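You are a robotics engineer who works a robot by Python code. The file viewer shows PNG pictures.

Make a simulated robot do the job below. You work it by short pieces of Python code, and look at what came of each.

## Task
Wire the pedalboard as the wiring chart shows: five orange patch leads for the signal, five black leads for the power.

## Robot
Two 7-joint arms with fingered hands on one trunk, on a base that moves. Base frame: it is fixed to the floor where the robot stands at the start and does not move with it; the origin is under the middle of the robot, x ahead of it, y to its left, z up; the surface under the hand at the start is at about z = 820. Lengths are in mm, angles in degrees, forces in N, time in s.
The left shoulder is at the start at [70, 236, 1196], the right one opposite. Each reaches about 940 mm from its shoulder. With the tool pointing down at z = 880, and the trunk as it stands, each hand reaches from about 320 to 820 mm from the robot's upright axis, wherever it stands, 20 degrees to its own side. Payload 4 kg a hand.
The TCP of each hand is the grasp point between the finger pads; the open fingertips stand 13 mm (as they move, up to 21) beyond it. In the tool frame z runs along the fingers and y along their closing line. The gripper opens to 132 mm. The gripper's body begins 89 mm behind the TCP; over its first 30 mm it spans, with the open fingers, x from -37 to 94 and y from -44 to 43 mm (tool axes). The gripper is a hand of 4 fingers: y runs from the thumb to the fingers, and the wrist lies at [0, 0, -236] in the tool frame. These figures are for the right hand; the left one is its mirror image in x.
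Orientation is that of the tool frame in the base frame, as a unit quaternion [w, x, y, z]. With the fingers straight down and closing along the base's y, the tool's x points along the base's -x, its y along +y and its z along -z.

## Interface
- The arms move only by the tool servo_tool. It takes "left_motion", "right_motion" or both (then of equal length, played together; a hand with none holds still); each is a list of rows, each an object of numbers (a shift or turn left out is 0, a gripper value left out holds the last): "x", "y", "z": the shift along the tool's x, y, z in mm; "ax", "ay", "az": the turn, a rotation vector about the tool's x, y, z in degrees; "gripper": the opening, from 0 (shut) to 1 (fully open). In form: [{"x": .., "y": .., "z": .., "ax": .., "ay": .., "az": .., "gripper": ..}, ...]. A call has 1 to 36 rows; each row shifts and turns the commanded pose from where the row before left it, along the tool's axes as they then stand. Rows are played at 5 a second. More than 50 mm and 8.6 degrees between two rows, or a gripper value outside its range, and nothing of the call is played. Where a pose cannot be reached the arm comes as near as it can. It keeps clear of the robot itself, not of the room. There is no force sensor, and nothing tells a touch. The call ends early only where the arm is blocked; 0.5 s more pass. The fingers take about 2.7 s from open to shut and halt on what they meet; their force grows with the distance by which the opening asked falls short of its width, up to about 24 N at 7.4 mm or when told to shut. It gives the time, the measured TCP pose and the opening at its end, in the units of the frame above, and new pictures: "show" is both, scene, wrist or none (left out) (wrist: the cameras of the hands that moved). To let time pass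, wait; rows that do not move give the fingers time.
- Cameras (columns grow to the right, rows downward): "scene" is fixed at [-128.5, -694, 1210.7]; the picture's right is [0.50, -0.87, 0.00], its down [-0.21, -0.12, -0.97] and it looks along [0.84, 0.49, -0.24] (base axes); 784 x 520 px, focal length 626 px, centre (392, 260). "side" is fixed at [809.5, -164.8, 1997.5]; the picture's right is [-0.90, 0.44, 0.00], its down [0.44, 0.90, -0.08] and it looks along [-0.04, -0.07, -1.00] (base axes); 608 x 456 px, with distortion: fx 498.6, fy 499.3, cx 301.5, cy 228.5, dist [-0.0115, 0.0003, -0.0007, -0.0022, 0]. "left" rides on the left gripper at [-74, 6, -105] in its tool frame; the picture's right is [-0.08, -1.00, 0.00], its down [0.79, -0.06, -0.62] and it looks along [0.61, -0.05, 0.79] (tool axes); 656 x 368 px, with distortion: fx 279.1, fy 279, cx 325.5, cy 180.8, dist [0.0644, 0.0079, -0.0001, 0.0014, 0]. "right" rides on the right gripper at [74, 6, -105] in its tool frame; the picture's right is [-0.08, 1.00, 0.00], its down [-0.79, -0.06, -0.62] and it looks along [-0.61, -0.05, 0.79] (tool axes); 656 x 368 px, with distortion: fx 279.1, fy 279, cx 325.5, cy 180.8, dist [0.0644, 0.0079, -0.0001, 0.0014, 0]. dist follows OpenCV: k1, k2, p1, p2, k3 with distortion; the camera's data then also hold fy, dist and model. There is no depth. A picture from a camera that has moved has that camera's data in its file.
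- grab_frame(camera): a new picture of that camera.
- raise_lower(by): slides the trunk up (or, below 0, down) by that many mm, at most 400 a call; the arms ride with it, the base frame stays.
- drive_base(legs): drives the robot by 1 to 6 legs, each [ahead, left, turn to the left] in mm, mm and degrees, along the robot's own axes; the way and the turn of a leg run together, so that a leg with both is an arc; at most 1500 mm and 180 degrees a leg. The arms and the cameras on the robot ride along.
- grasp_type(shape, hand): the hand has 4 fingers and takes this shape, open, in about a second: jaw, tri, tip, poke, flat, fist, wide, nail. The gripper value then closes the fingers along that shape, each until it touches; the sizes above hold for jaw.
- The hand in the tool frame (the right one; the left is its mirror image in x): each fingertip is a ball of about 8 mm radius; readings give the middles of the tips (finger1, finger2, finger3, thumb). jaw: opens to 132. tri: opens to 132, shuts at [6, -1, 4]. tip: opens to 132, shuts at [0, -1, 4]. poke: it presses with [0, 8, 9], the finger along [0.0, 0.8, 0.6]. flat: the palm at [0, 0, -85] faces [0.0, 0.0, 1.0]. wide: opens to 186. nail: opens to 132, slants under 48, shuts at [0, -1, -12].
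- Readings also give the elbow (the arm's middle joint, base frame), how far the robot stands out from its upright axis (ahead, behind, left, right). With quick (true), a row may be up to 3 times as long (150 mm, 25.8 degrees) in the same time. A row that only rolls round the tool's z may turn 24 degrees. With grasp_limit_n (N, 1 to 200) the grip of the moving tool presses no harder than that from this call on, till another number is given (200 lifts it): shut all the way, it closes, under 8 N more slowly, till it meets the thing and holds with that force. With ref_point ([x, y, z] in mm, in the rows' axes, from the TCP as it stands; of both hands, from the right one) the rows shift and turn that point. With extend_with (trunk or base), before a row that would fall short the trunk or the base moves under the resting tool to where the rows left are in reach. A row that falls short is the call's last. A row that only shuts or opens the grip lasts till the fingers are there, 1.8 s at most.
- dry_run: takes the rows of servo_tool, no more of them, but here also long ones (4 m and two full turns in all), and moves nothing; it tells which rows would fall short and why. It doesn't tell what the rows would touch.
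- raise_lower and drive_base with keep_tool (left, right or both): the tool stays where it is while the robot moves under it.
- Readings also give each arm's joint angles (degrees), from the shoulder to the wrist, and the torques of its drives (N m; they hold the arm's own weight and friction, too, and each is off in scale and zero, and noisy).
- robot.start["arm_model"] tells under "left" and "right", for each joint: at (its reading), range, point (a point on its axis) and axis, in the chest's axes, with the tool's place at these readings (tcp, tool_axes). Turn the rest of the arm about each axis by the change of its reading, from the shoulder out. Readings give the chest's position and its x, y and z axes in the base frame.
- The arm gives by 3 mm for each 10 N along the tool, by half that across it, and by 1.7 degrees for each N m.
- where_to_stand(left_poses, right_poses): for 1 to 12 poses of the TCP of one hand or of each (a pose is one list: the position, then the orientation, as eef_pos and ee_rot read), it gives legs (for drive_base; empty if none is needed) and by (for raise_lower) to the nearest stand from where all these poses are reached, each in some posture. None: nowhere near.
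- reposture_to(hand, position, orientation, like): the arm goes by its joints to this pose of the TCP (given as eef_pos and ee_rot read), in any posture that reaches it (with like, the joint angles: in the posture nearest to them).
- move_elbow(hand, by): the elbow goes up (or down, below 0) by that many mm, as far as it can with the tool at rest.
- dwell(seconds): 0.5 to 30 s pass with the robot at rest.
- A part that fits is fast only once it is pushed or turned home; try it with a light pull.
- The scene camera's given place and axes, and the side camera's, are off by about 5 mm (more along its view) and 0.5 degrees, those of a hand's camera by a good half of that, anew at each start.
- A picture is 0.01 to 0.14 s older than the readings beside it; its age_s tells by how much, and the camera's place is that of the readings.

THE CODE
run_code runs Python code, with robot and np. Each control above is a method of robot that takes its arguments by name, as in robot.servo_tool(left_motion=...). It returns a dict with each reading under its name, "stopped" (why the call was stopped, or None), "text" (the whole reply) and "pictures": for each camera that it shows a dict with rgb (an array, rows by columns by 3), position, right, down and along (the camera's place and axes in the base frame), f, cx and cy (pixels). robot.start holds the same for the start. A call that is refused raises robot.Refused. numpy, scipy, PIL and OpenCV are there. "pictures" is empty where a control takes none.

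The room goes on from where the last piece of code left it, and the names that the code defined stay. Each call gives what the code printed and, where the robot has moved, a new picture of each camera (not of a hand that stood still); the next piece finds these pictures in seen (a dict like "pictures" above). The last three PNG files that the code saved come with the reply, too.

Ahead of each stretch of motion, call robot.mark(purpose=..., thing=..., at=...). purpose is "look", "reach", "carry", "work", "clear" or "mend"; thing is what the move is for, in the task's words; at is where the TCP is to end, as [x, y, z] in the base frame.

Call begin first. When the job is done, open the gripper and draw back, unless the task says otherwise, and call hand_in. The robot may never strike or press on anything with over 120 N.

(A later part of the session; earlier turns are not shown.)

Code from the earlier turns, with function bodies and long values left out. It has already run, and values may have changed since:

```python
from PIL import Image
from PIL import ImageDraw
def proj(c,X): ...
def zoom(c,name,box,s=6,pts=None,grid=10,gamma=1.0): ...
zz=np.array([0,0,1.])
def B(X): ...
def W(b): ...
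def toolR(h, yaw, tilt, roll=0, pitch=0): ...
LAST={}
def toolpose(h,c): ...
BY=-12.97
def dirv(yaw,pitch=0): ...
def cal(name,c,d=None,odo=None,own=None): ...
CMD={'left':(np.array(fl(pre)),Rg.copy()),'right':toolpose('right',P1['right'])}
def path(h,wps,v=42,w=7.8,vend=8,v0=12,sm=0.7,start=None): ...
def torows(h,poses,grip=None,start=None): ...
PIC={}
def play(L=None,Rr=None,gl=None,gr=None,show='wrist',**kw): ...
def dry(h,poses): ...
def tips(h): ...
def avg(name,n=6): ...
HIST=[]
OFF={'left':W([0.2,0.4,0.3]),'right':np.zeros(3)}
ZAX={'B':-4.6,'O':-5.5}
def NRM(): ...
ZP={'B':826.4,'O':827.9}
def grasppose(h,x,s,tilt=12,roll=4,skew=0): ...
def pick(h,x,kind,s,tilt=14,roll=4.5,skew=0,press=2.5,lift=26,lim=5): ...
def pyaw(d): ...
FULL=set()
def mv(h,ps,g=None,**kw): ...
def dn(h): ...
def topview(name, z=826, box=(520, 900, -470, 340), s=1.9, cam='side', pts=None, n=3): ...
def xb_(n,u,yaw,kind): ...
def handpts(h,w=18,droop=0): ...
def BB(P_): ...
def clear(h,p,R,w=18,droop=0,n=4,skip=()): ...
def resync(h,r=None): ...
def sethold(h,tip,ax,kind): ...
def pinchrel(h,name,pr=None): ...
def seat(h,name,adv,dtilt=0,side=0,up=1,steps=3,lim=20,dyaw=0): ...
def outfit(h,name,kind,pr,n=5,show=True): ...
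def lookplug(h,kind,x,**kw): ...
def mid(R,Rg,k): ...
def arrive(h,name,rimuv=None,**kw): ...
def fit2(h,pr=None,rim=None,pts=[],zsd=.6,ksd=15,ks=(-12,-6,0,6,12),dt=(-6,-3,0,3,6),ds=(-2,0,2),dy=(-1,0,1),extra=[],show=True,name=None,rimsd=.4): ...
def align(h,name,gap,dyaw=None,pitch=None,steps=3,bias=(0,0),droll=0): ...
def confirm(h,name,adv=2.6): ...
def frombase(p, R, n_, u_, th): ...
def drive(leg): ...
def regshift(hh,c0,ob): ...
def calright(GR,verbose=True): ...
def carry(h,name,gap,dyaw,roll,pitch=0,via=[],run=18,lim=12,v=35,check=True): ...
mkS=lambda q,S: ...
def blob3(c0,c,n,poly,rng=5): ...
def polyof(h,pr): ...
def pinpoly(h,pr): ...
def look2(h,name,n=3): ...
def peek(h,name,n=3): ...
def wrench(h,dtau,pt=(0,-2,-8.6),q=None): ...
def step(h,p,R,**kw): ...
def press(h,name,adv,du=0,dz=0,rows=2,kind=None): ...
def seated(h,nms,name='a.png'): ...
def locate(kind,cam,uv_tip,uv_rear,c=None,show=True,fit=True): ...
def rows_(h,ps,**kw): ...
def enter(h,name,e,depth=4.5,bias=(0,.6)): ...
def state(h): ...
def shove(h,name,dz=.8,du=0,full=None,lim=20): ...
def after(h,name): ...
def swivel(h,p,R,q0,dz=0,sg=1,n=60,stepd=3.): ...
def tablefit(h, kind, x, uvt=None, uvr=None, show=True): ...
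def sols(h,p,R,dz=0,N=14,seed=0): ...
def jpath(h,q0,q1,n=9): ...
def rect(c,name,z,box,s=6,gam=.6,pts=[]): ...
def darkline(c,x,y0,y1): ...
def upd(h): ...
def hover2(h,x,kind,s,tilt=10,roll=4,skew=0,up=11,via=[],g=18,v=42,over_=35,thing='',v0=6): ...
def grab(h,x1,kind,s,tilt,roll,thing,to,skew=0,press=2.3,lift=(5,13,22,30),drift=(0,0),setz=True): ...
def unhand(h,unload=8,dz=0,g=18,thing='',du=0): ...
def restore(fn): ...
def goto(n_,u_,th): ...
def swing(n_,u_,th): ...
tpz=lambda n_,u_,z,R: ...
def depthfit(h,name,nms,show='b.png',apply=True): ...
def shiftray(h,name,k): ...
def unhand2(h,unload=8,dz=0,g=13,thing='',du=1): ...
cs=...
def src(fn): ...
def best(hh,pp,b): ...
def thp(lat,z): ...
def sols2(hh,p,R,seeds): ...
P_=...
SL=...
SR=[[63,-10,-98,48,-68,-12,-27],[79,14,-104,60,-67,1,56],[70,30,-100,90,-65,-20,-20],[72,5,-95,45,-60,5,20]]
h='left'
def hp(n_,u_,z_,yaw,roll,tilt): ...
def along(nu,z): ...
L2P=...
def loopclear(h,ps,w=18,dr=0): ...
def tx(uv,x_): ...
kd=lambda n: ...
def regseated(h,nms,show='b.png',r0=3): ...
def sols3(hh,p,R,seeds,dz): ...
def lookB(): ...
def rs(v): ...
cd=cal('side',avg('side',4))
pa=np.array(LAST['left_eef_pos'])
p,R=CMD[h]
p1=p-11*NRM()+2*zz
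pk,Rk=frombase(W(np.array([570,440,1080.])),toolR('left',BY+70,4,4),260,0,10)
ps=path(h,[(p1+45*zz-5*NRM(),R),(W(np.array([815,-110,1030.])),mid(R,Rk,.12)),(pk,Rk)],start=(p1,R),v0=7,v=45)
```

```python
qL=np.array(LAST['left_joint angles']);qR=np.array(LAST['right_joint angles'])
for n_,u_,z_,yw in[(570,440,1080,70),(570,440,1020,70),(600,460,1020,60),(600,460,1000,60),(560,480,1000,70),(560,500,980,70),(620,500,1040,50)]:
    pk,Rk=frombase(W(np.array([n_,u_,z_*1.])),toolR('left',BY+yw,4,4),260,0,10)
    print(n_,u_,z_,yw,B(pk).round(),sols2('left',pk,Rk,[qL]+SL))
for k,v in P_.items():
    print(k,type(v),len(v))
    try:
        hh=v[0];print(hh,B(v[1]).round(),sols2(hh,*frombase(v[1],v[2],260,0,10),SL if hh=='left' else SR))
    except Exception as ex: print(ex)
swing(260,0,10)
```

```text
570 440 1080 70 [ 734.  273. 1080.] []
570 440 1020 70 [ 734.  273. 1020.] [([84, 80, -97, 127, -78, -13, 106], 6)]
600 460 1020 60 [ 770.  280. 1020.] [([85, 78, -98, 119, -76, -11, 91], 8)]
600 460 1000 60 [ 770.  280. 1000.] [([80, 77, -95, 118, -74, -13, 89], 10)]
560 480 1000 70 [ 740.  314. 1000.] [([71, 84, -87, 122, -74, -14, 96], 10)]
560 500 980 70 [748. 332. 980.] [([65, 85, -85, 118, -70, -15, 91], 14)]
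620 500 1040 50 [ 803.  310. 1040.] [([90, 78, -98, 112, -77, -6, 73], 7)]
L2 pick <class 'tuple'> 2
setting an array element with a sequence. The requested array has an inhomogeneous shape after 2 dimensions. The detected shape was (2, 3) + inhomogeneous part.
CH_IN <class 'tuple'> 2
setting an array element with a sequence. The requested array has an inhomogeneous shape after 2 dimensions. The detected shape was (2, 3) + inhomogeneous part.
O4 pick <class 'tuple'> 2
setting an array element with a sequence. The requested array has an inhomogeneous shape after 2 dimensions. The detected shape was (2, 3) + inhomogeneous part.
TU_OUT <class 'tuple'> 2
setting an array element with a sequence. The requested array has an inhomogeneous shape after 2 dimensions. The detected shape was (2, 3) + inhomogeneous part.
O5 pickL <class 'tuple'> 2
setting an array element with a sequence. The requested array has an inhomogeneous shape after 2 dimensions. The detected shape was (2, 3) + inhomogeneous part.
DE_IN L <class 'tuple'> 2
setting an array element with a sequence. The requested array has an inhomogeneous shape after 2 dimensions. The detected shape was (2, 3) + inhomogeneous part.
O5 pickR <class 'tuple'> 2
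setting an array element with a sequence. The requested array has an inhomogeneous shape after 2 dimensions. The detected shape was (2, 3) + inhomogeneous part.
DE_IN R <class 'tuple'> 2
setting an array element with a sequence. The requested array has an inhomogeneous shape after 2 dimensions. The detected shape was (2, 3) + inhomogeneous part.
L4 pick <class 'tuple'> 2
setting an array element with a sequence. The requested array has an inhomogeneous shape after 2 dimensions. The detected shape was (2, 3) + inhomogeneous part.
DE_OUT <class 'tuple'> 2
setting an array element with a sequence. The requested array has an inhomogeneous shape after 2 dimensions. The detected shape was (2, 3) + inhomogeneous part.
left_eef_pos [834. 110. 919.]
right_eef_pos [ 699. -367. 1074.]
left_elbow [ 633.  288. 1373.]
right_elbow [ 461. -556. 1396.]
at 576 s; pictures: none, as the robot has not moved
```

```python
h='left';p,R=CMD[h];p0=p-9*NRM()+1.5*zz;p1=p-11.5*NRM()+3*zz
pk,Rk=frombase(W(np.array([570,450,1010.])),toolR('left',BY+72,6,4),260,0,10)
ps=path(h,[(p1+45*zz-5*NRM(),R),(W(np.array([818,-110,1005.])),mid(R,Rk,.1)),(pk,Rk)],start=(p1,R),v0=7,v=45)
print(loopclear(h,ps[:8],11))
r=dry(h,[(p1,R)]+ps)
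if 'every row' in r['text']:
    robot.mark(purpose='clear',thing='black power lead in FUZZ 9V',at=pk.tolist())
    play(L=[(p0,R),(p1,R)],gl=[None,10],show='none')
    print(tips(h),B(np.array(LAST['left_eef_pos'])).round(1))
    mv(h,ps,[10,10,10,21],grasp_limit_n=12)
    FULL.add('FUZZ_9V')
    cd=cal('side',avg('side',4))
    rect(cd,'a.png',922,(760,920,-380,280),s=2.4)
    rect(cd,'b.png',922,(820,900,-290,-70),s=7)
```

```text
[(25, 'finger'), (51, 'finger'), (84, 'finger'), (94, 'finger'), (90, 'idleR'), (89, 'idleR'), (98, 'idleR'), (120, 'idleR')]
dry 15 every row is in reach
left fingertips at the last pose, as now bent (base frame): [[816.0, 25.0, 1015.0], [786.0, 103.0, 1020.0], [856.0, 48.0, 1023.0], [773.0, 118.0, 1020.0]]
[[-22.3 101.7 -11.3]
 [  0.1  11.  -11. ]
 [ 23.4  97.6  -8.2]
 [  0.3 -12.9 -12.8]] [ 853.8 -133.1  919.5]
left rows 14 B [ 735.5  280.  1009.6] err [-2.56 -2.33 -0.35] [0.09 0.11 0.29] w 19.3 tips [-0.3, 17.2, -11.3] [-0.8, -20.0, -11.7] q [ 108.   78. -126.  129.  -72.  -16.  110.] t 581.2
at 581 s; pictures: scene, left, side, a.png, b.png
```

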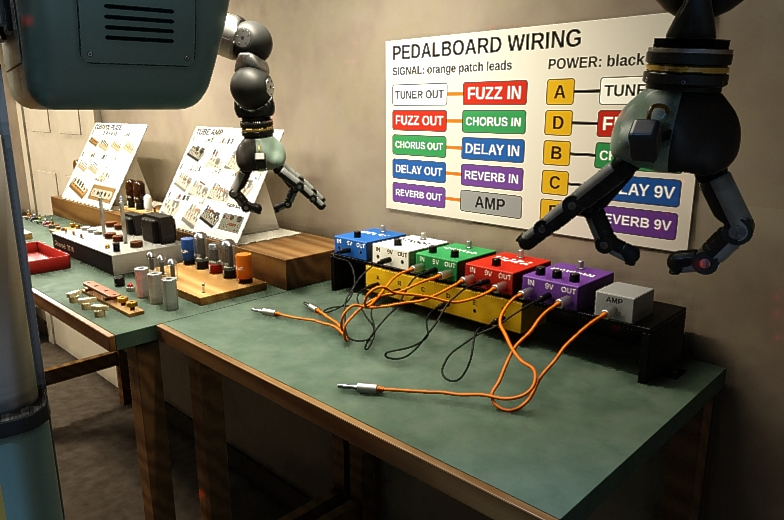

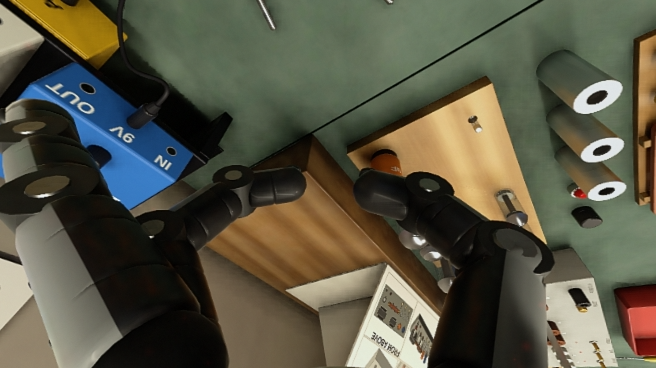

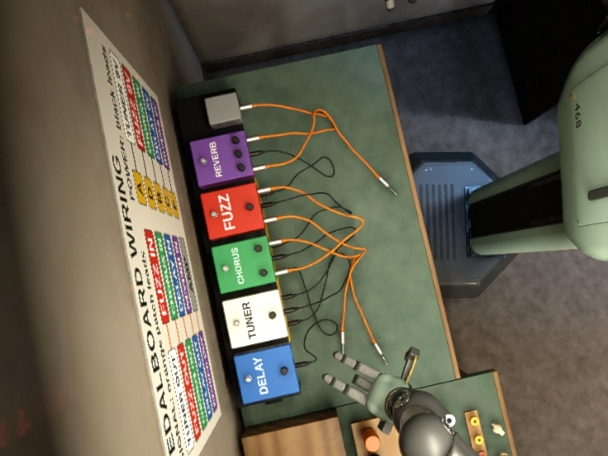

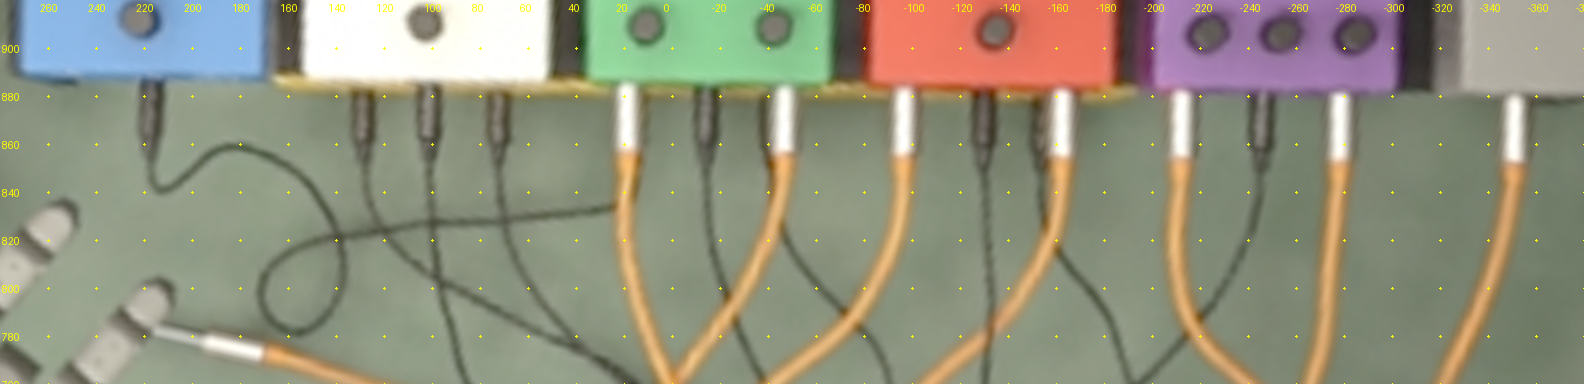

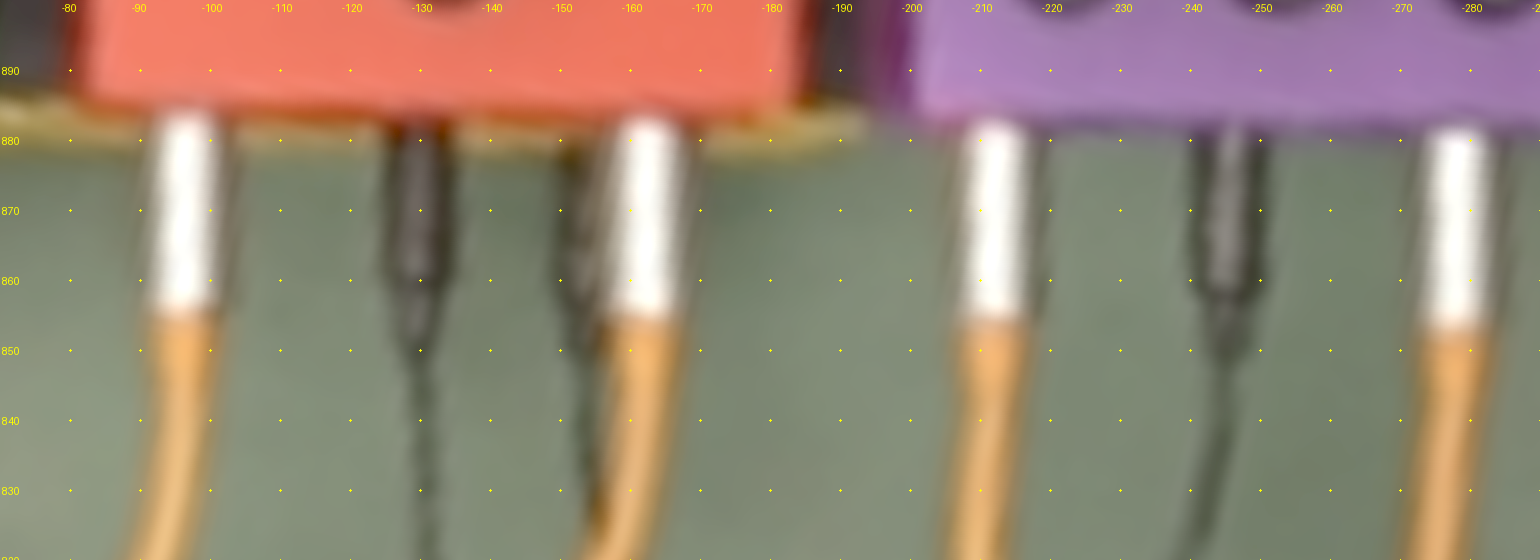

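```python
swing(260,0,10)
for k,v in P_.items():
    hh='left' if k in('O5 pickL','DE_IN L','CH_IN','L2 pick') else 'right'
    print(k,B(v[0]).round(),sols2(hh,*frombase(v[0],v[1],260,0,10),SL if hh=='left' else SR))
topview('a.png',box=(520,900,-400,360),s=2)
cs=avg('scene',4);zoom(cs,'b.png',[230,220,650,430],3.7,grid=20)
```

```text
left_eef_pos [ 568.  447. 1009.]
right_eef_pos [ 702. -366. 1074.]
left_elbow [ 328.  588. 1406.]
right_elbow [ 456. -556. 1395.]
Traceback (most recent call last):
  File "code348", line 4, in <module>
    print(k,B(v[0]).round(),sols2(hh,*frombase(v[0],v[1],260,0,10),SL if hh=='left' else SR))
            ~^^^^^^
  File "code6", line 6, in B
    def B(X): X=np.array(X,float); return np.stack([X@nn,X@uu,X@zz],-1)
                ~~~~~~~~^^^^^^^^^
ValueError: could not convert string to float: 'left'
at 581 s; pictures: none, as the robot has not moved
```

```python
for k,v in P_.items():
    hh,(p_,R_)=v
    print(k,hh,B(p_).round(),sols2(hh,*frombase(p_,R_,260,0,10),SL if hh=='left' else SR))
topview('a.png',box=(520,900,-400,360),s=2)
cs=avg('scene',4);zoom(cs,'b.png',[230,220,650,430],3.7,grid=20)
```

```text
L2 pick left [684. -82. 820.] [([38, -14, -67, 56, -75, -65, 109], 9), ([23, -14, -50, 65, -54, -85, 75], 9), ([29, -14, -54, 60, -67, -79, 91], 9)]
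CH_IN left [849.  14. 914.] [([72, 3, -96, 51, -59, 9, 38], 25)]
O4 pick right [766. 179. 820.] [([60, -13, -85, 30, -68, -18, -31], 10)]
TU_OUT right [850.  71. 915.] [([78, 8, -103, 61, -68, -3, 64], 16)]
O5 pickL left [706. 223. 820.] [([54, 27, -84, 84, -75, -36, 150], 9)]
DE_IN L left [852. 246. 915.] [([77, 22, -101, 53, -62, 18, 23], 22)]
O5 pickR right [703. 222. 820.] [([58, -21, -84, 26, -70, -23, -58], 2)]
DE_IN R right [852. 251. 914.] []
L4 pick right [ 600. -151.  820.] [([54, 48, -98, 112, -65, -29, -53], 19)]
DE_OUT right [851. 189. 916.] [([66, 5, -83, 53, -59, -8, 50], 25)]
at 581 s; pictures: a.png, b.png
```

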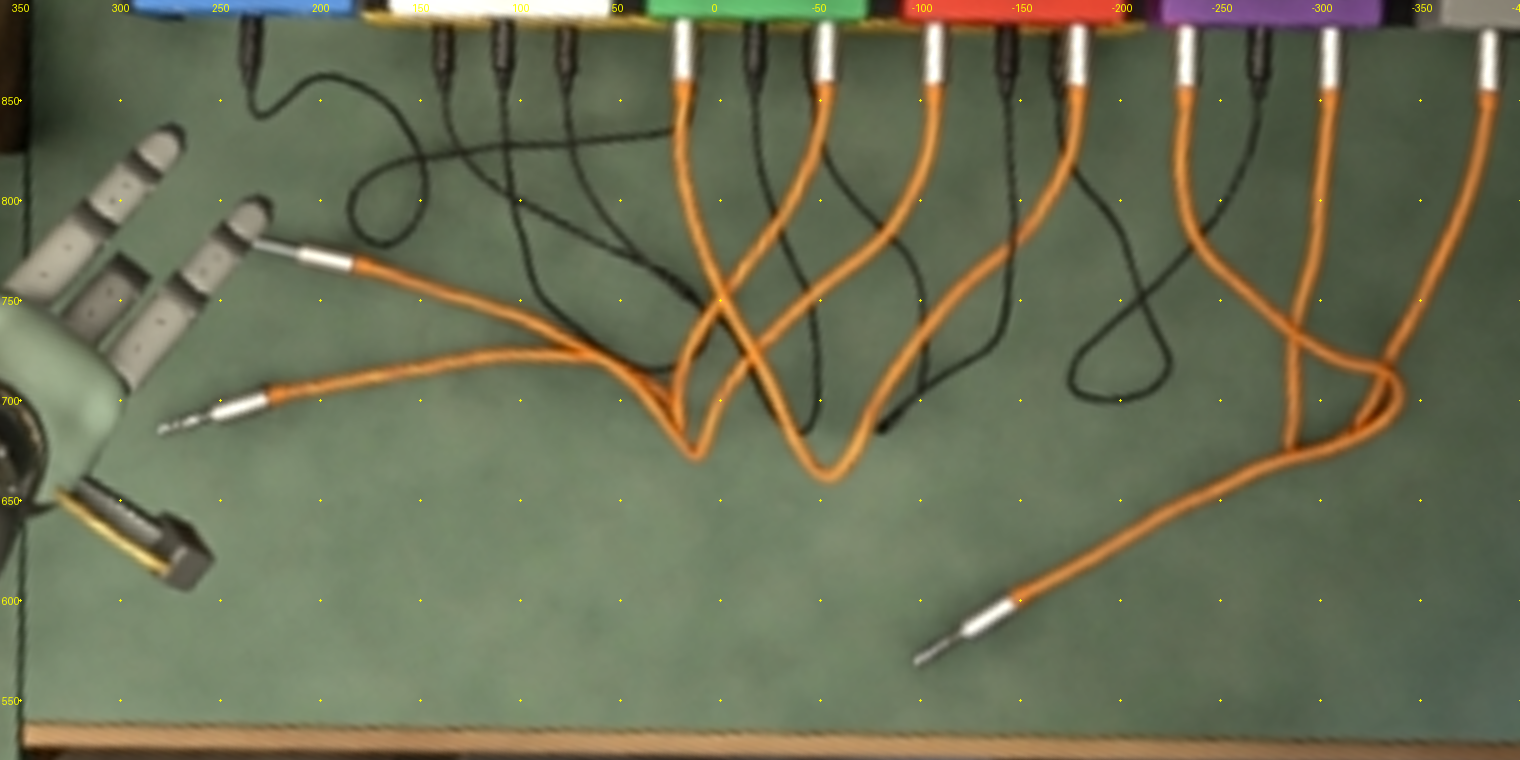

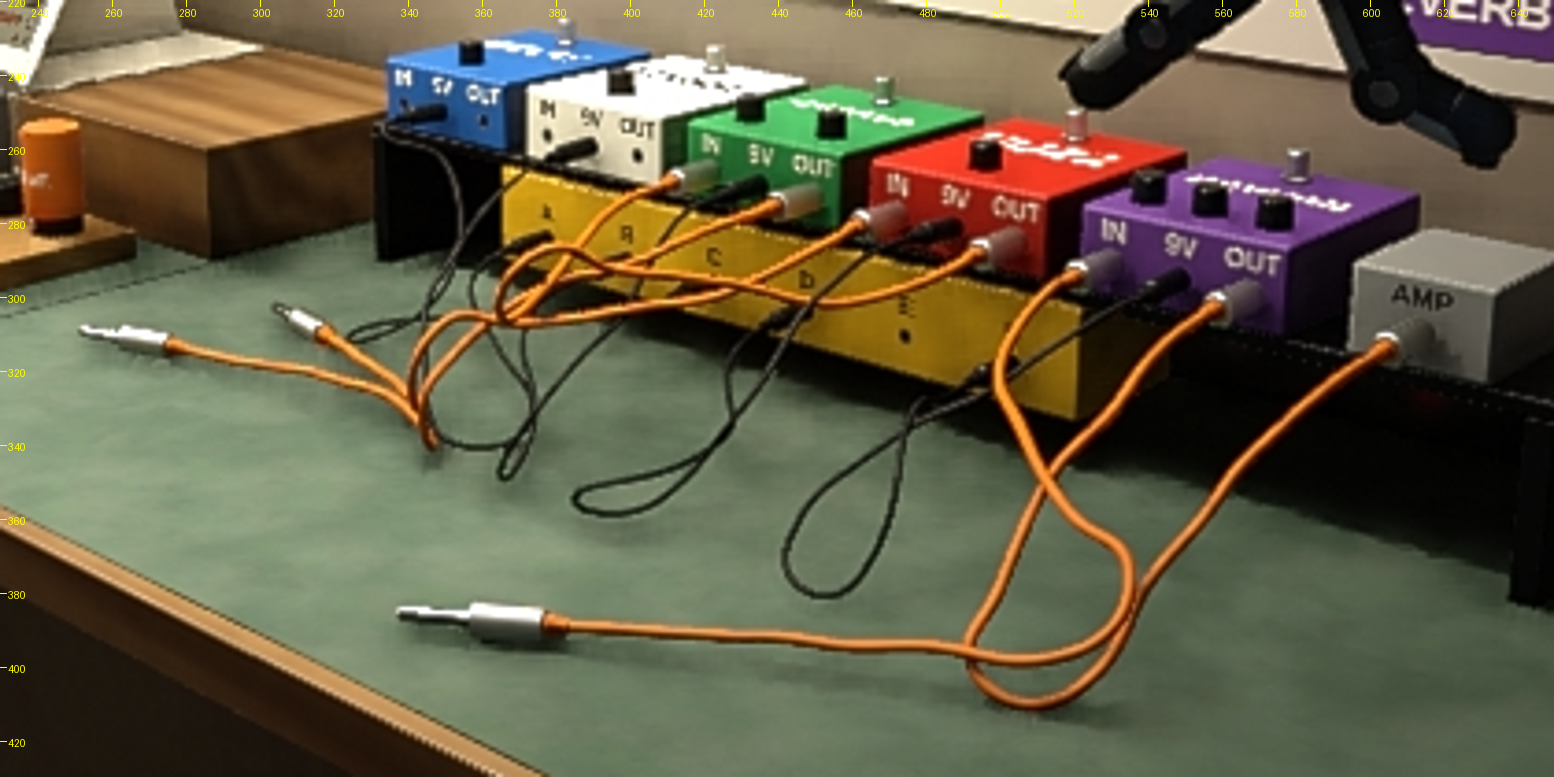

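```python
robot.mark(purpose='reach',thing='orange patch lead from FUZZ IN',at=W(np.array([766,179,826.])).tolist())
r=goto(260,0,10)
print(np.round(LAST['right_joint angles']),np.round(LAST['left_joint angles']))
cd=cal('side',avg('side',4))
rect(cd,'a.png',827,(660,880,-20,320),s=4.4)
```

```text
[-21.3, 16.5, 22.2]
left [ 570.  446. 1009.]
right [ 700. -369. 1073.]
None base [261.5   0.7   0. ] 9.27 583.2
[ 106.   90. -107.  122.  -84.    3.    8.] [ 108.   78. -126.  129.  -72.  -16.  110.]
at 583 s; pictures: scene, right, left, side, a.png
```

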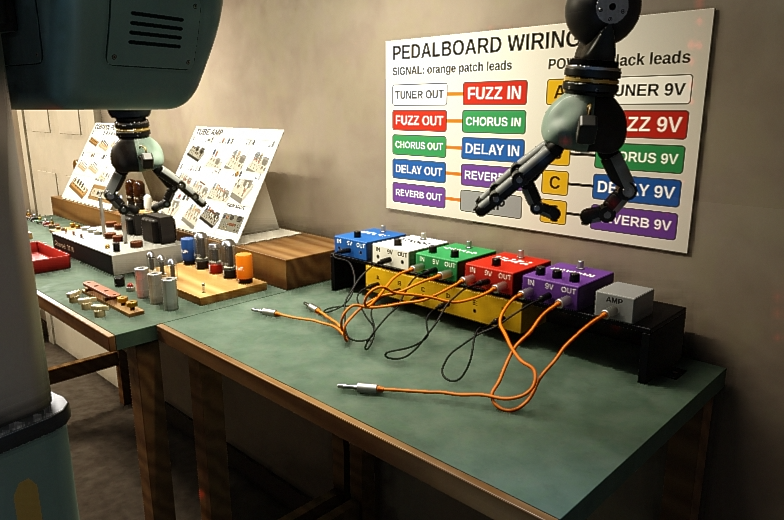

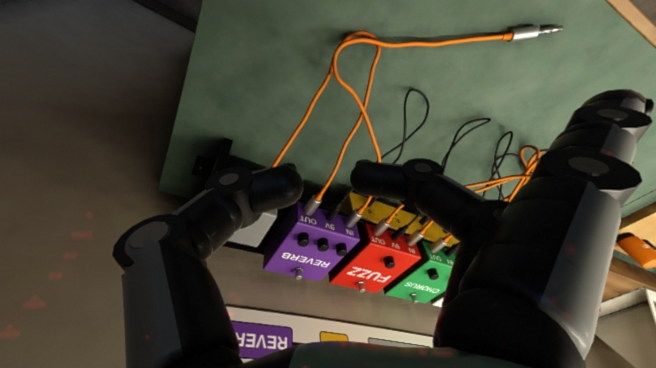

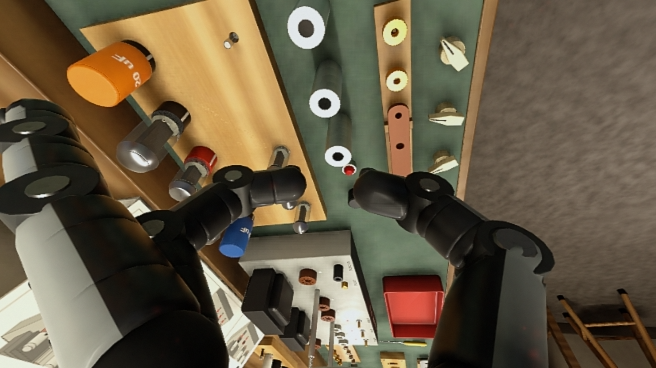

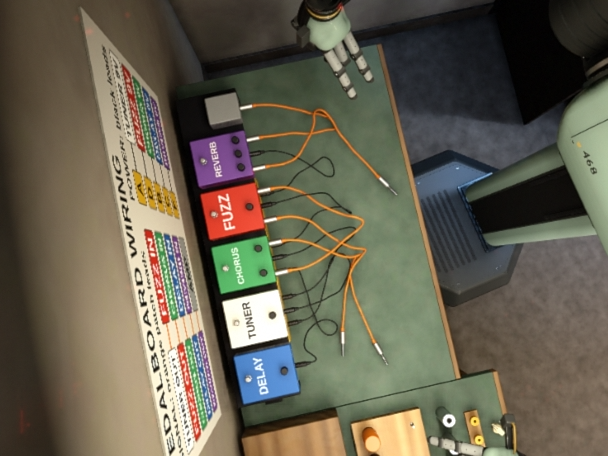

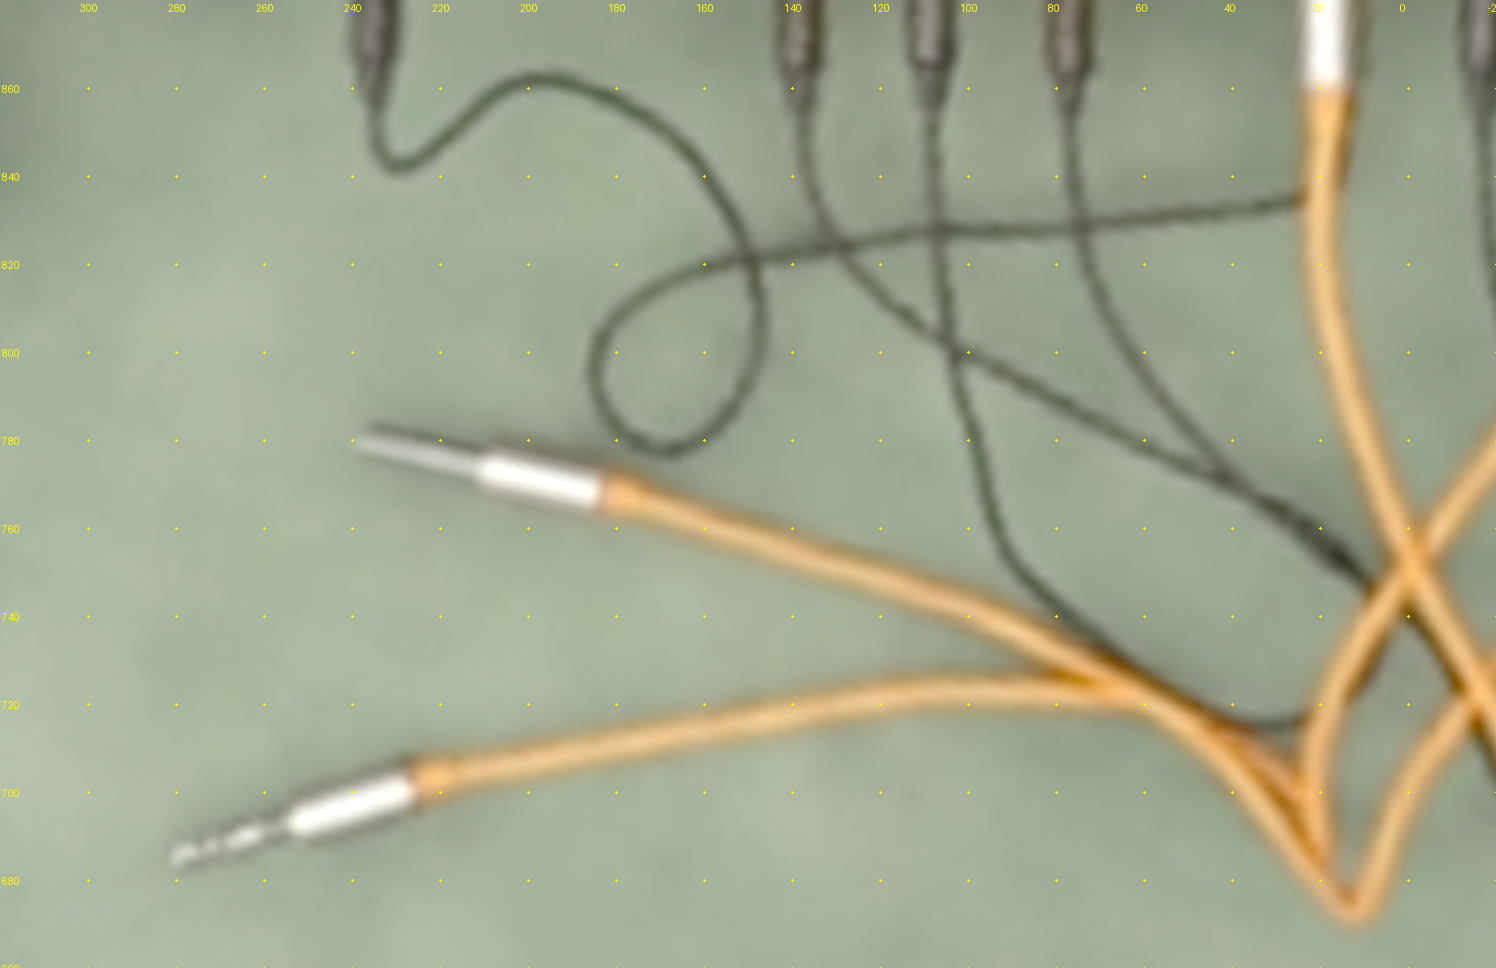

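```python
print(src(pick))
cs=cal('scene',avg('scene',6))
pts2=[(842,230),(855,212),(862,195),(850,168),(822,150),(800,148),(778,168),(795,185),(815,170),(826,120),(800,104),(760,93),(730,70)]
S=9;box=[300,240,400,350];im=zoom(cs,None,box,S,gamma=.6);d=ImageDraw.Draw(im)
o=cd['position']
for i,(n_,u_) in enumerate(pts2):
    P0=W(np.array([n_,u_,827.]));v=P0-o
    Z=np.arange(822,925,10.);X=o+v[None]*((Z-o[2])/v[2])[:,None];q=proj(cs,X)
    for j,a in enumerate(q):
        x_,y_=(a[0]-box[0]+.5)*S,(a[1]-box[1]+.5)*S;d.ellipse([x_-1.5,y_-1.5,x_+1.5,y_+1.5],fill=(0,255,255) if j%5 else (255,0,255))
    d.text((x_-3,y_-14),str(i),fill=(255,255,0))
im.save('a.png')
R=CMD['right'][1];print('yaw now',np.degrees(np.arctan2(*B(-R[:,0])[[1,0]])))
```

```text
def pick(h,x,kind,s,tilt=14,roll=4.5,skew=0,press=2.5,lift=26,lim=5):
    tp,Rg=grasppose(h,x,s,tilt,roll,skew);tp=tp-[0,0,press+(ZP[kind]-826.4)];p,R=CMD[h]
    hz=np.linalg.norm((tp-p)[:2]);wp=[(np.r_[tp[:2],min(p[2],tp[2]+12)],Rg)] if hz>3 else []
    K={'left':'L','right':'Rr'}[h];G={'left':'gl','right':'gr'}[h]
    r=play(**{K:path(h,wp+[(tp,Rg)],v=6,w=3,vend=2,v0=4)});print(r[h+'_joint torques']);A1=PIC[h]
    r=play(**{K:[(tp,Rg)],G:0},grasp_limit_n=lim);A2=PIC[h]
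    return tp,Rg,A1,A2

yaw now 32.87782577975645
at 583 s; pictures: a.png
```

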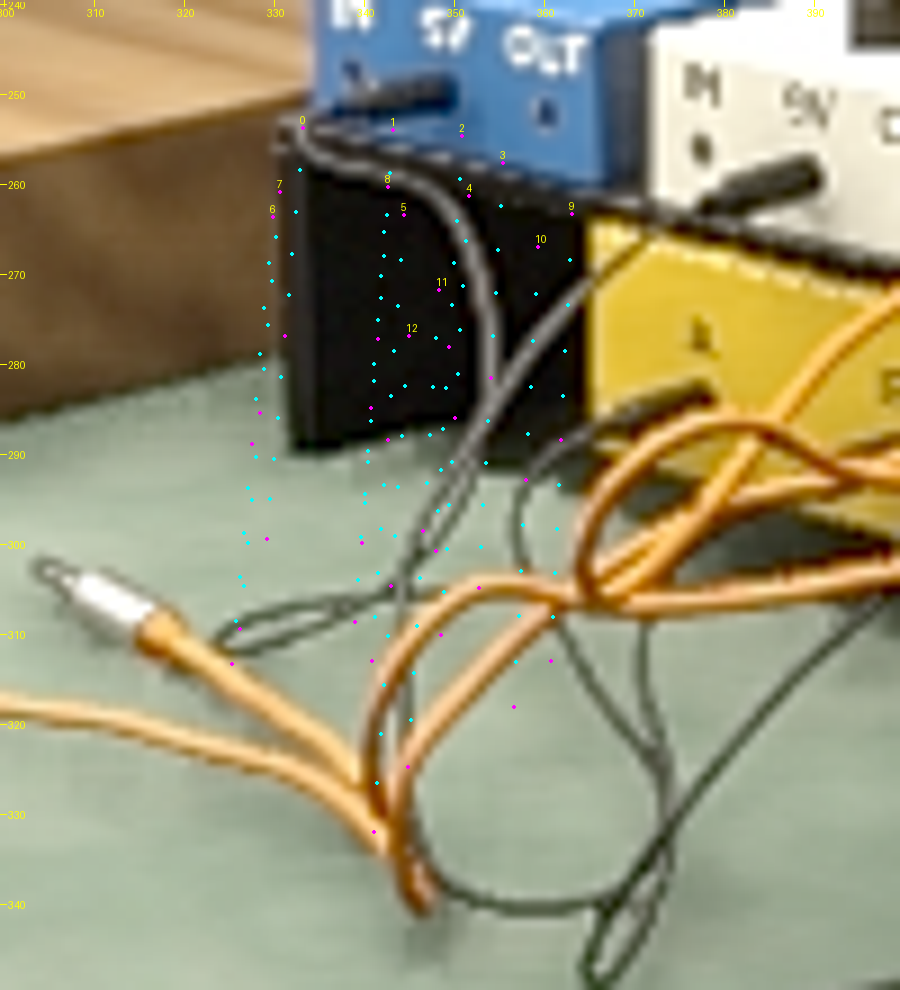

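```python
h='right';name='TUNER_OUT';ZAX['O']=-7.4
x=xb_(780,238,78,'O')
tp,Rg=grasppose(h,x,33,4,4.5);print(B(tp).round(),sols2(h,tp,Rg,SR))
x2=xb_(752,240,84,'O');tp2,Rg2=grasppose(h,x2,61,4,4.5);print(B(tp2).round(),sols2(h,tp2,Rg2,SR))
R=CMD[h][1];via=[(700,-230,1025,.2),(725,40,995,.75),(765,185,935,1)]
ps=path(h,[(W(np.array(a[:3],float)),mid(R,Rg,a[3])) for a in via]+[(tp+39*zz,Rg),(tp+14*zz,Rg)],v=42,vend=6,v0=6)
print(len(ps),loopclear(h,ps,21));dry(h,ps);print(clear(h,tp,Rg,21))
```

```text
[772. 207. 820.] []
[744. 180. 820.] [([60, -11, -90, 38, -68, -16, -30], 12)]
19 [(230, 'idleF'), (207, 'idleF'), (177, 'idleF'), (146, 'idleF'), (119, 'idleF'), (100, 'idleF'), (90, 'finger'), (73, 'finger'), (70, 'thumb'), (84, 'thumb'), (103, 'thumb'), (113, 'thumb'), (135, 'thumb'), (153, 'cam'), (157, 'cam'), (143, 'cam'), (134, 'cam'), (129, 'cam'), (126, 'cam')]
dry 19 every row is in reach
right fingertips at the last pose, as now bent (base frame): [[696.0, 50.0, 853.0], [782.0, 35.0, 847.0], [716.0, 91.0, 856.0], [817.0, 19.0, 845.0]]
[(('table', 'idleR'), 9.8), (('table', 'idleF'), 13.0), (('DELAY_9V', 'palm'), 28.9), (('DELAY_9V', 'thumb'), 40.4)]
at 583 s; pictures: scene, side
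```

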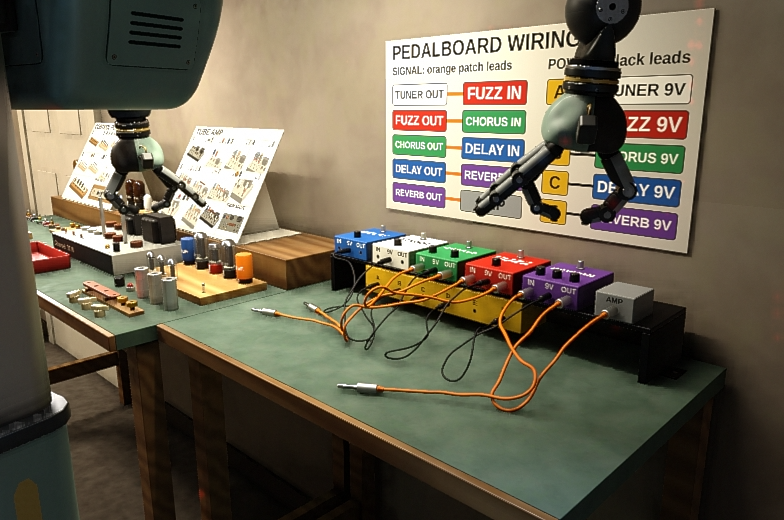

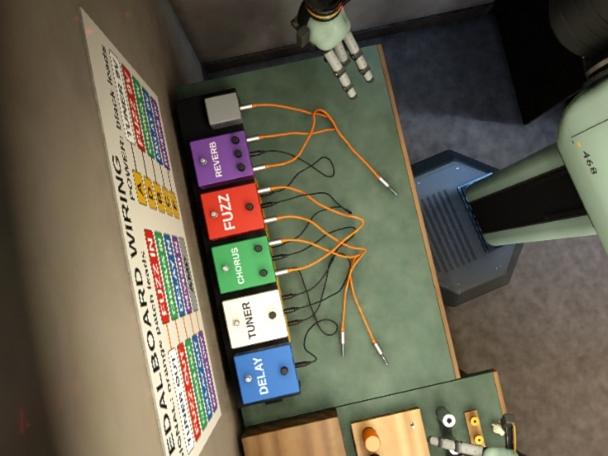

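```python
for s_,t_ in[(33,8),(35,8),(35,10),(35,12),(37,10)]:
    tp,Rg=grasppose(h,x,s_,t_,4.5);print(s_,t_,B(tp).round(),sols2(h,tp,Rg,SR))
tp,Rg=grasppose(h,x,35,10,4.5)
ps=path(h,[(W(np.array(a[:3],float)),mid(R,Rg,a[3])) for a in via]+[(tp+39*zz,Rg),(tp+14*zz,Rg)],v=42,vend=6,v0=6)
r=robot.dry_run(right_motion=torows(h,ps+[(tp,Rg),(tp2,Rg2)]));print(r['text']);print(clear(h,tp,Rg,21))
T9=np.array([[852,100,922],[825,99,910],[800,98,890],[760,90,865],[730,70,835]],float);T9=np.array([a*(1-t)+b*t for a,b in zip(T9[:-1],T9[1:]) for t in np.linspace(0,1,8)])
D9=np.array([[852,216,922],[842,213,918],[853,197,912],[860,182,905],[850,162,870],[822,148,838],[800,148,826],[783,156,825],[778,168,825],[783,179,826],[795,185,828],[808,179,829],[815,170,830],[826,120,830]],float);D9=np.array([a*(1-t)+b*t for a,b in zip(D9[:-1],D9[1:]) for t in np.linspace(0,1,8)])
def cordclear(h,ps,C,w=18,dr=0,r0=1.5):
    P_,r_,tg=handpts(h,w,dr);o=[]
    for p,R in ps:
        X=B(p+OFF[h]+P_@R.T);D=np.linalg.norm(X[:,None]-C[None],axis=2).min(1)-r_-r0;i=D.argmin();o.append((round(D[i]),tg[i]))
    return o
pp=ps[-8:]+[(tp,Rg),(tp2,Rg2)]
print(cordclear(h,pp,T9,21));print(cordclear(h,pp,D9,21))
```

```text
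33 8 [772. 207. 820.] [([59, -17, -81, 23, -64, -18, -37], 6)]
35 8 [771. 205. 820.] [([59, -16, -81, 25, -64, -19, -37], 7)]
35 10 [771. 205. 821.] [([58, -12, -82, 32, -63, -18, -34], 11)]
35 12 [771. 206. 821.] [([58, -9, -83, 37, -61, -18, -32], 14)]
37 10 [771. 203. 821.] [([58, -11, -82, 33, -63, -18, -33], 12)]
every row is in reach
right fingertips at the last pose, as now bent (base frame): [[662.0, 20.0, 839.0], [749.0, 14.0, 833.0], [678.0, 63.0, 842.0], [785.0, 2.0, 831.0]]
[(('table', 'idleR'), 7.3), (('table', 'idleF'), 15.3), (('DELAY_9V', 'palm'), 32.2), (('A', 'thumb'), 39.5)]
[(96, 'thumb'), (68, 'thumb'), (58, 'thumb'), (68, 'thumb'), (65, 'thumb'), (53, 'cam'), (37, 'cam'), (29, 'cam'), (18, 'cam'), (33, 'cam')]
[(165, 'thumb'), (124, 'thumb'), (86, 'thumb'), (48, 'thumb'), (25, 'thumb'), (14, 'thumb'), (13, 'thumb'), (12, 'thumb'), (3, 'thumb'), (-3, 'thumb')]
at 583 s; pictures: scene, side
```

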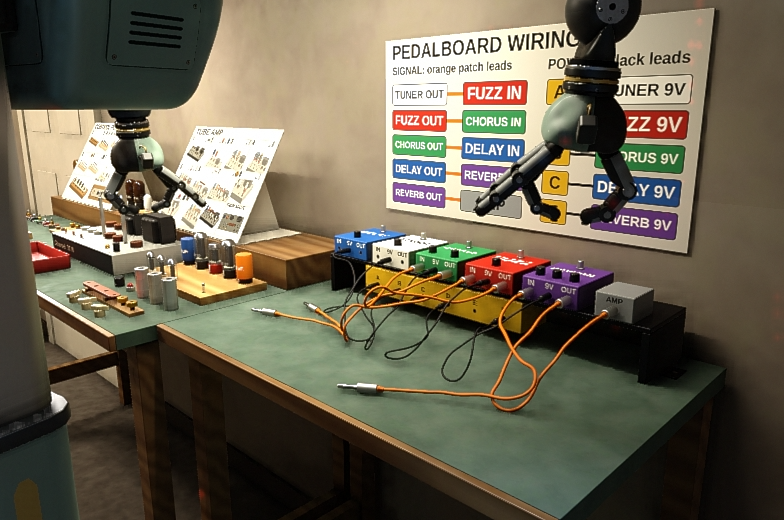

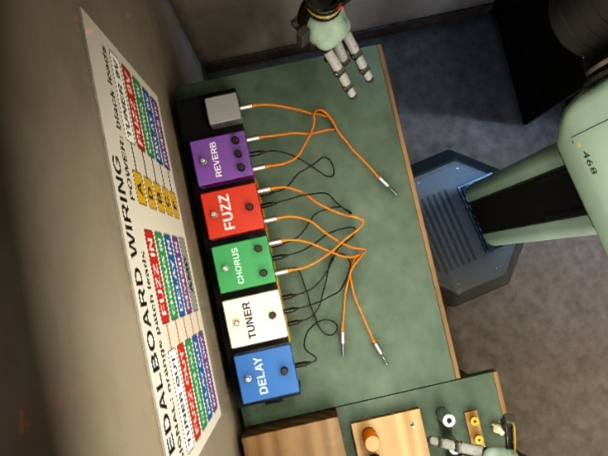

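```python
r=hover2(h,x,'O',35,10,4.5,up=14,via=via,g=21,over_=25,thing='orange patch lead from FUZZ IN')
if r is not None:
    x1=tablefit(h,'O',x)
    zoom(PIC[h],'a.png',[200,40,460,260],4.5,gamma=.5,grid=20)
```

```text
clear [(('table', 'idleR'), 5.8), (('table', 'idleF'), 13.8), (('DELAY_9V', 'palm'), 32.0)]
right rows 19 B [767.8 206.6 830.9] err [-3.57  1.19 -2.13] [-0.1   0.13 -0.25] w 20.0 tips [0.3, 18.5, -10.9] [-0.1, -20.0, -11.8] q [  71.  -12. -117.   46.  -51.    7.   -4.] t 587.9
fit tip [783.6 237.5 827.3] yaw 77.8 pitch -1.1 [] sd [0.2 0.3 0.3 0.1 0.4] [(192, 0.2)]
[783.6 237.5 827.3] 77.8 shift [ 3.6 -0.5 -0.6]
at 588 s; pictures: scene, right, side, b.png, a.png
```

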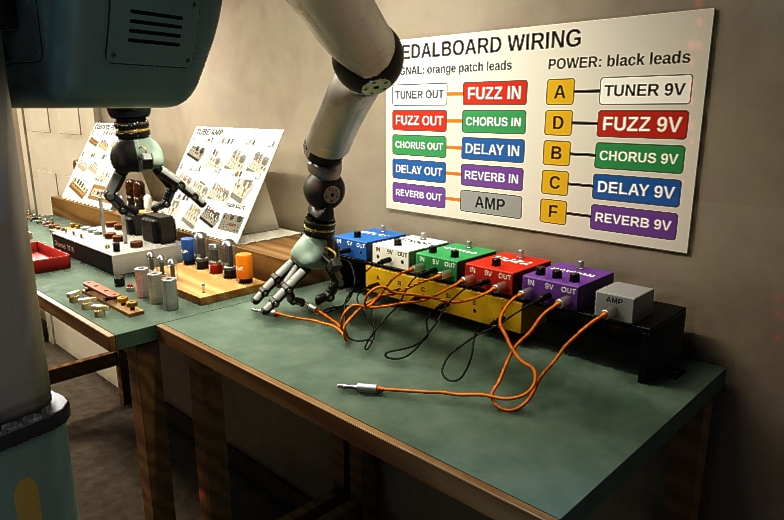

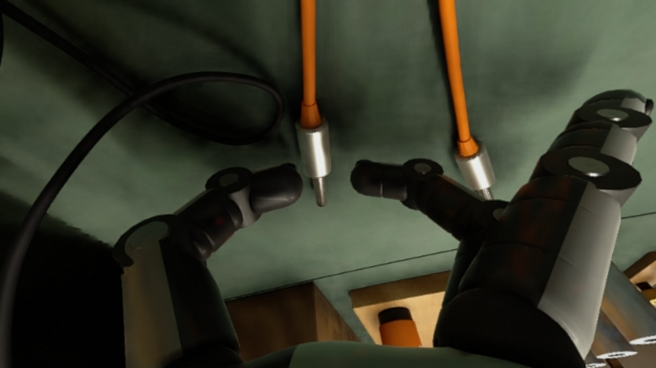

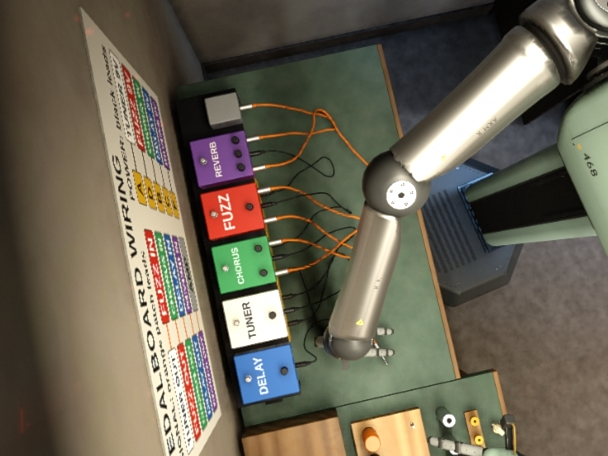

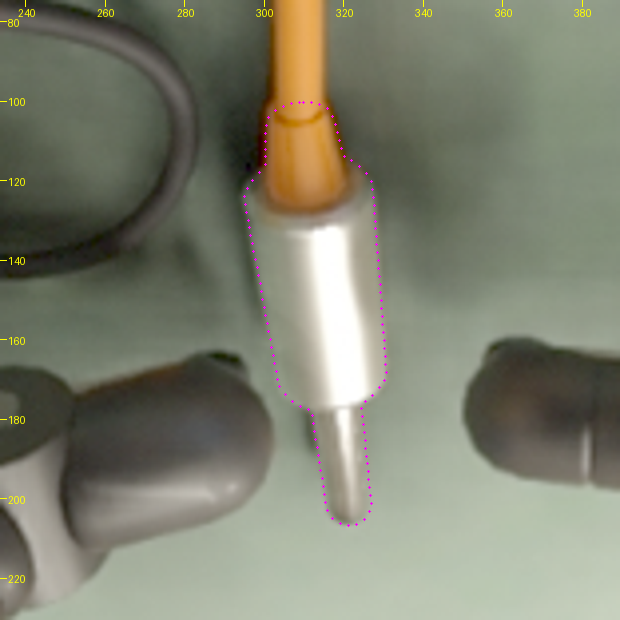

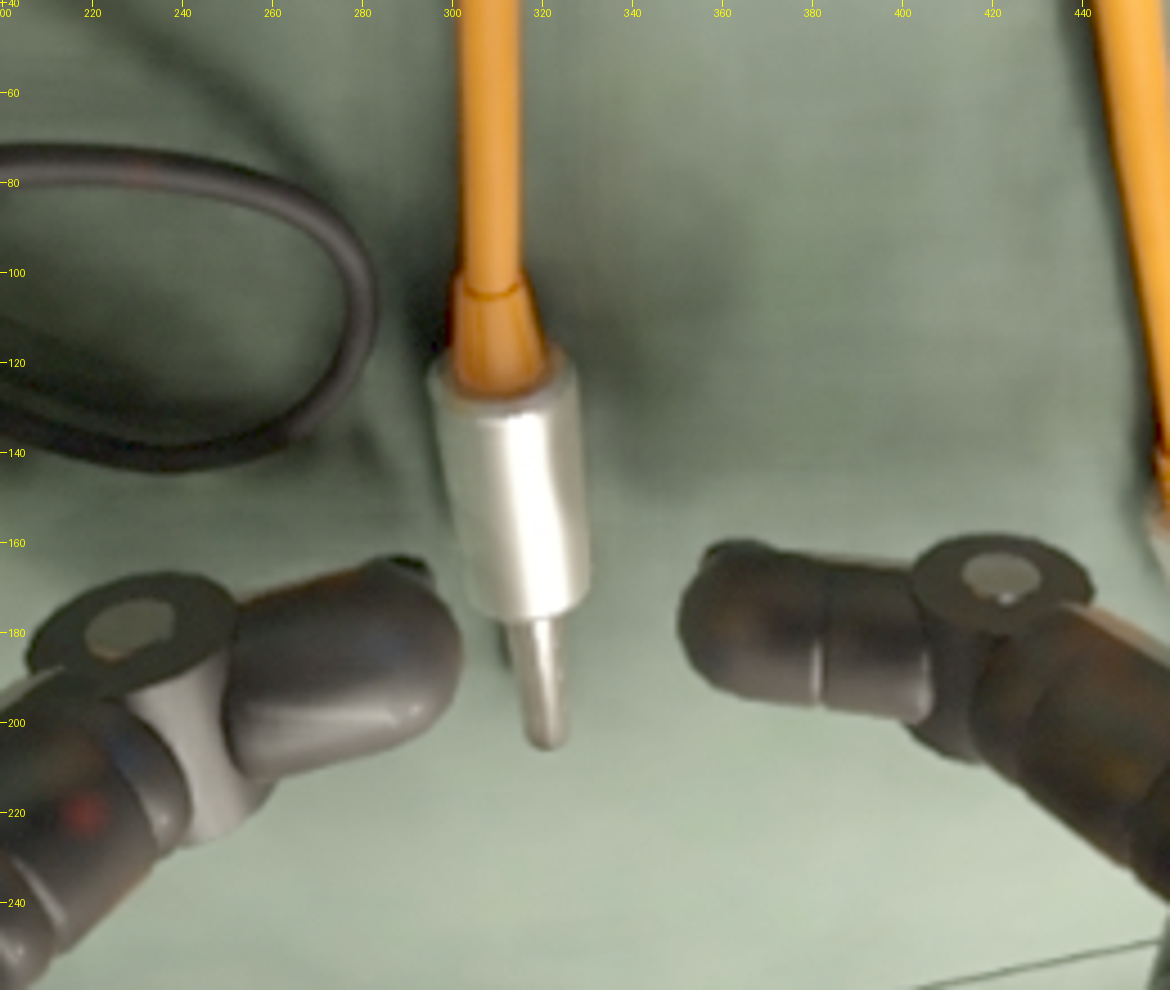

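```python
OFF[h][2]=(LAST[h+'_eef_pos'][2]+toolpose(h,HIST[-1][1])[0][2])/2-CMD[h][0][2];print(B(OFF[h]))
dzp=np.array([0,0,ZP['O']-826.4])
f=dirv(x1[3],0);lft=np.cross(zz,f)
def gp(s,sh,tilt,dy,up):
    xx=x1.copy();xx[4]=0;xx[2]=ZP['O'];g=xx[:3]-s*f+sh*lft;xx[3]+=dy;xx[:3]=g+s*dirv(xx[3],0)
    a,b=grasppose(h,xx,s,tilt,4.5);return (a-dzp+up*zz,b),xx
wp=[gp(35,0,10,0,9)[0],gp(35,0,10,0,1)[0],gp(36,11,9,1,.8)[0],gp(42,20,7.5,3,.8)[0],gp(52,23,5.5,4,.8)[0],gp(61,23,4,4,.8)[0]]
x2=gp(61,19,4,4,0)[1]
ps=path(h,wp,v=7,w=3,vend=3,v0=5,sm=.5)
print(len(ps),cordclear(h,ps,D9+[3.6,-.5,0],20))
r=robot.dry_run(right_motion=torows(h,ps));print(r['text'][:60])
if 'every row' in r['text']:
    robot.mark(purpose='reach',thing='orange patch lead from FUZZ IN',at=wp[-1][0].tolist())
    mv(h,ps)
    zoom(PIC[h],'a.png',[200,60,460,280],4.5,gamma=.5,grid=20)
```

```text
[ 0.          0.         -2.72954536]
9 [(5, 'thumb'), (2, 'thumb'), (2, 'thumb'), (0, 'thumb'), (-1, 'thumb'), (-4, 'thumb'), (-4, 'thumb'), (-3, 'thumb'), (-3, 'thumb')]
every row is in reach
right fingertips at the last pose, as 
right rows 9 B [747.7 183.4 823.8] err [ 1.07 -0.11  1.33] [-0.07 -0.07 -0.16] w 20.0 tips [0.3, 18.5, -10.9] [-0.1, -20.0, -11.8] q [  73.  -13. -122.   50.  -54.    9.   -3.] t 590.1
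at 590 s; pictures: scene, right, side, a.png
```

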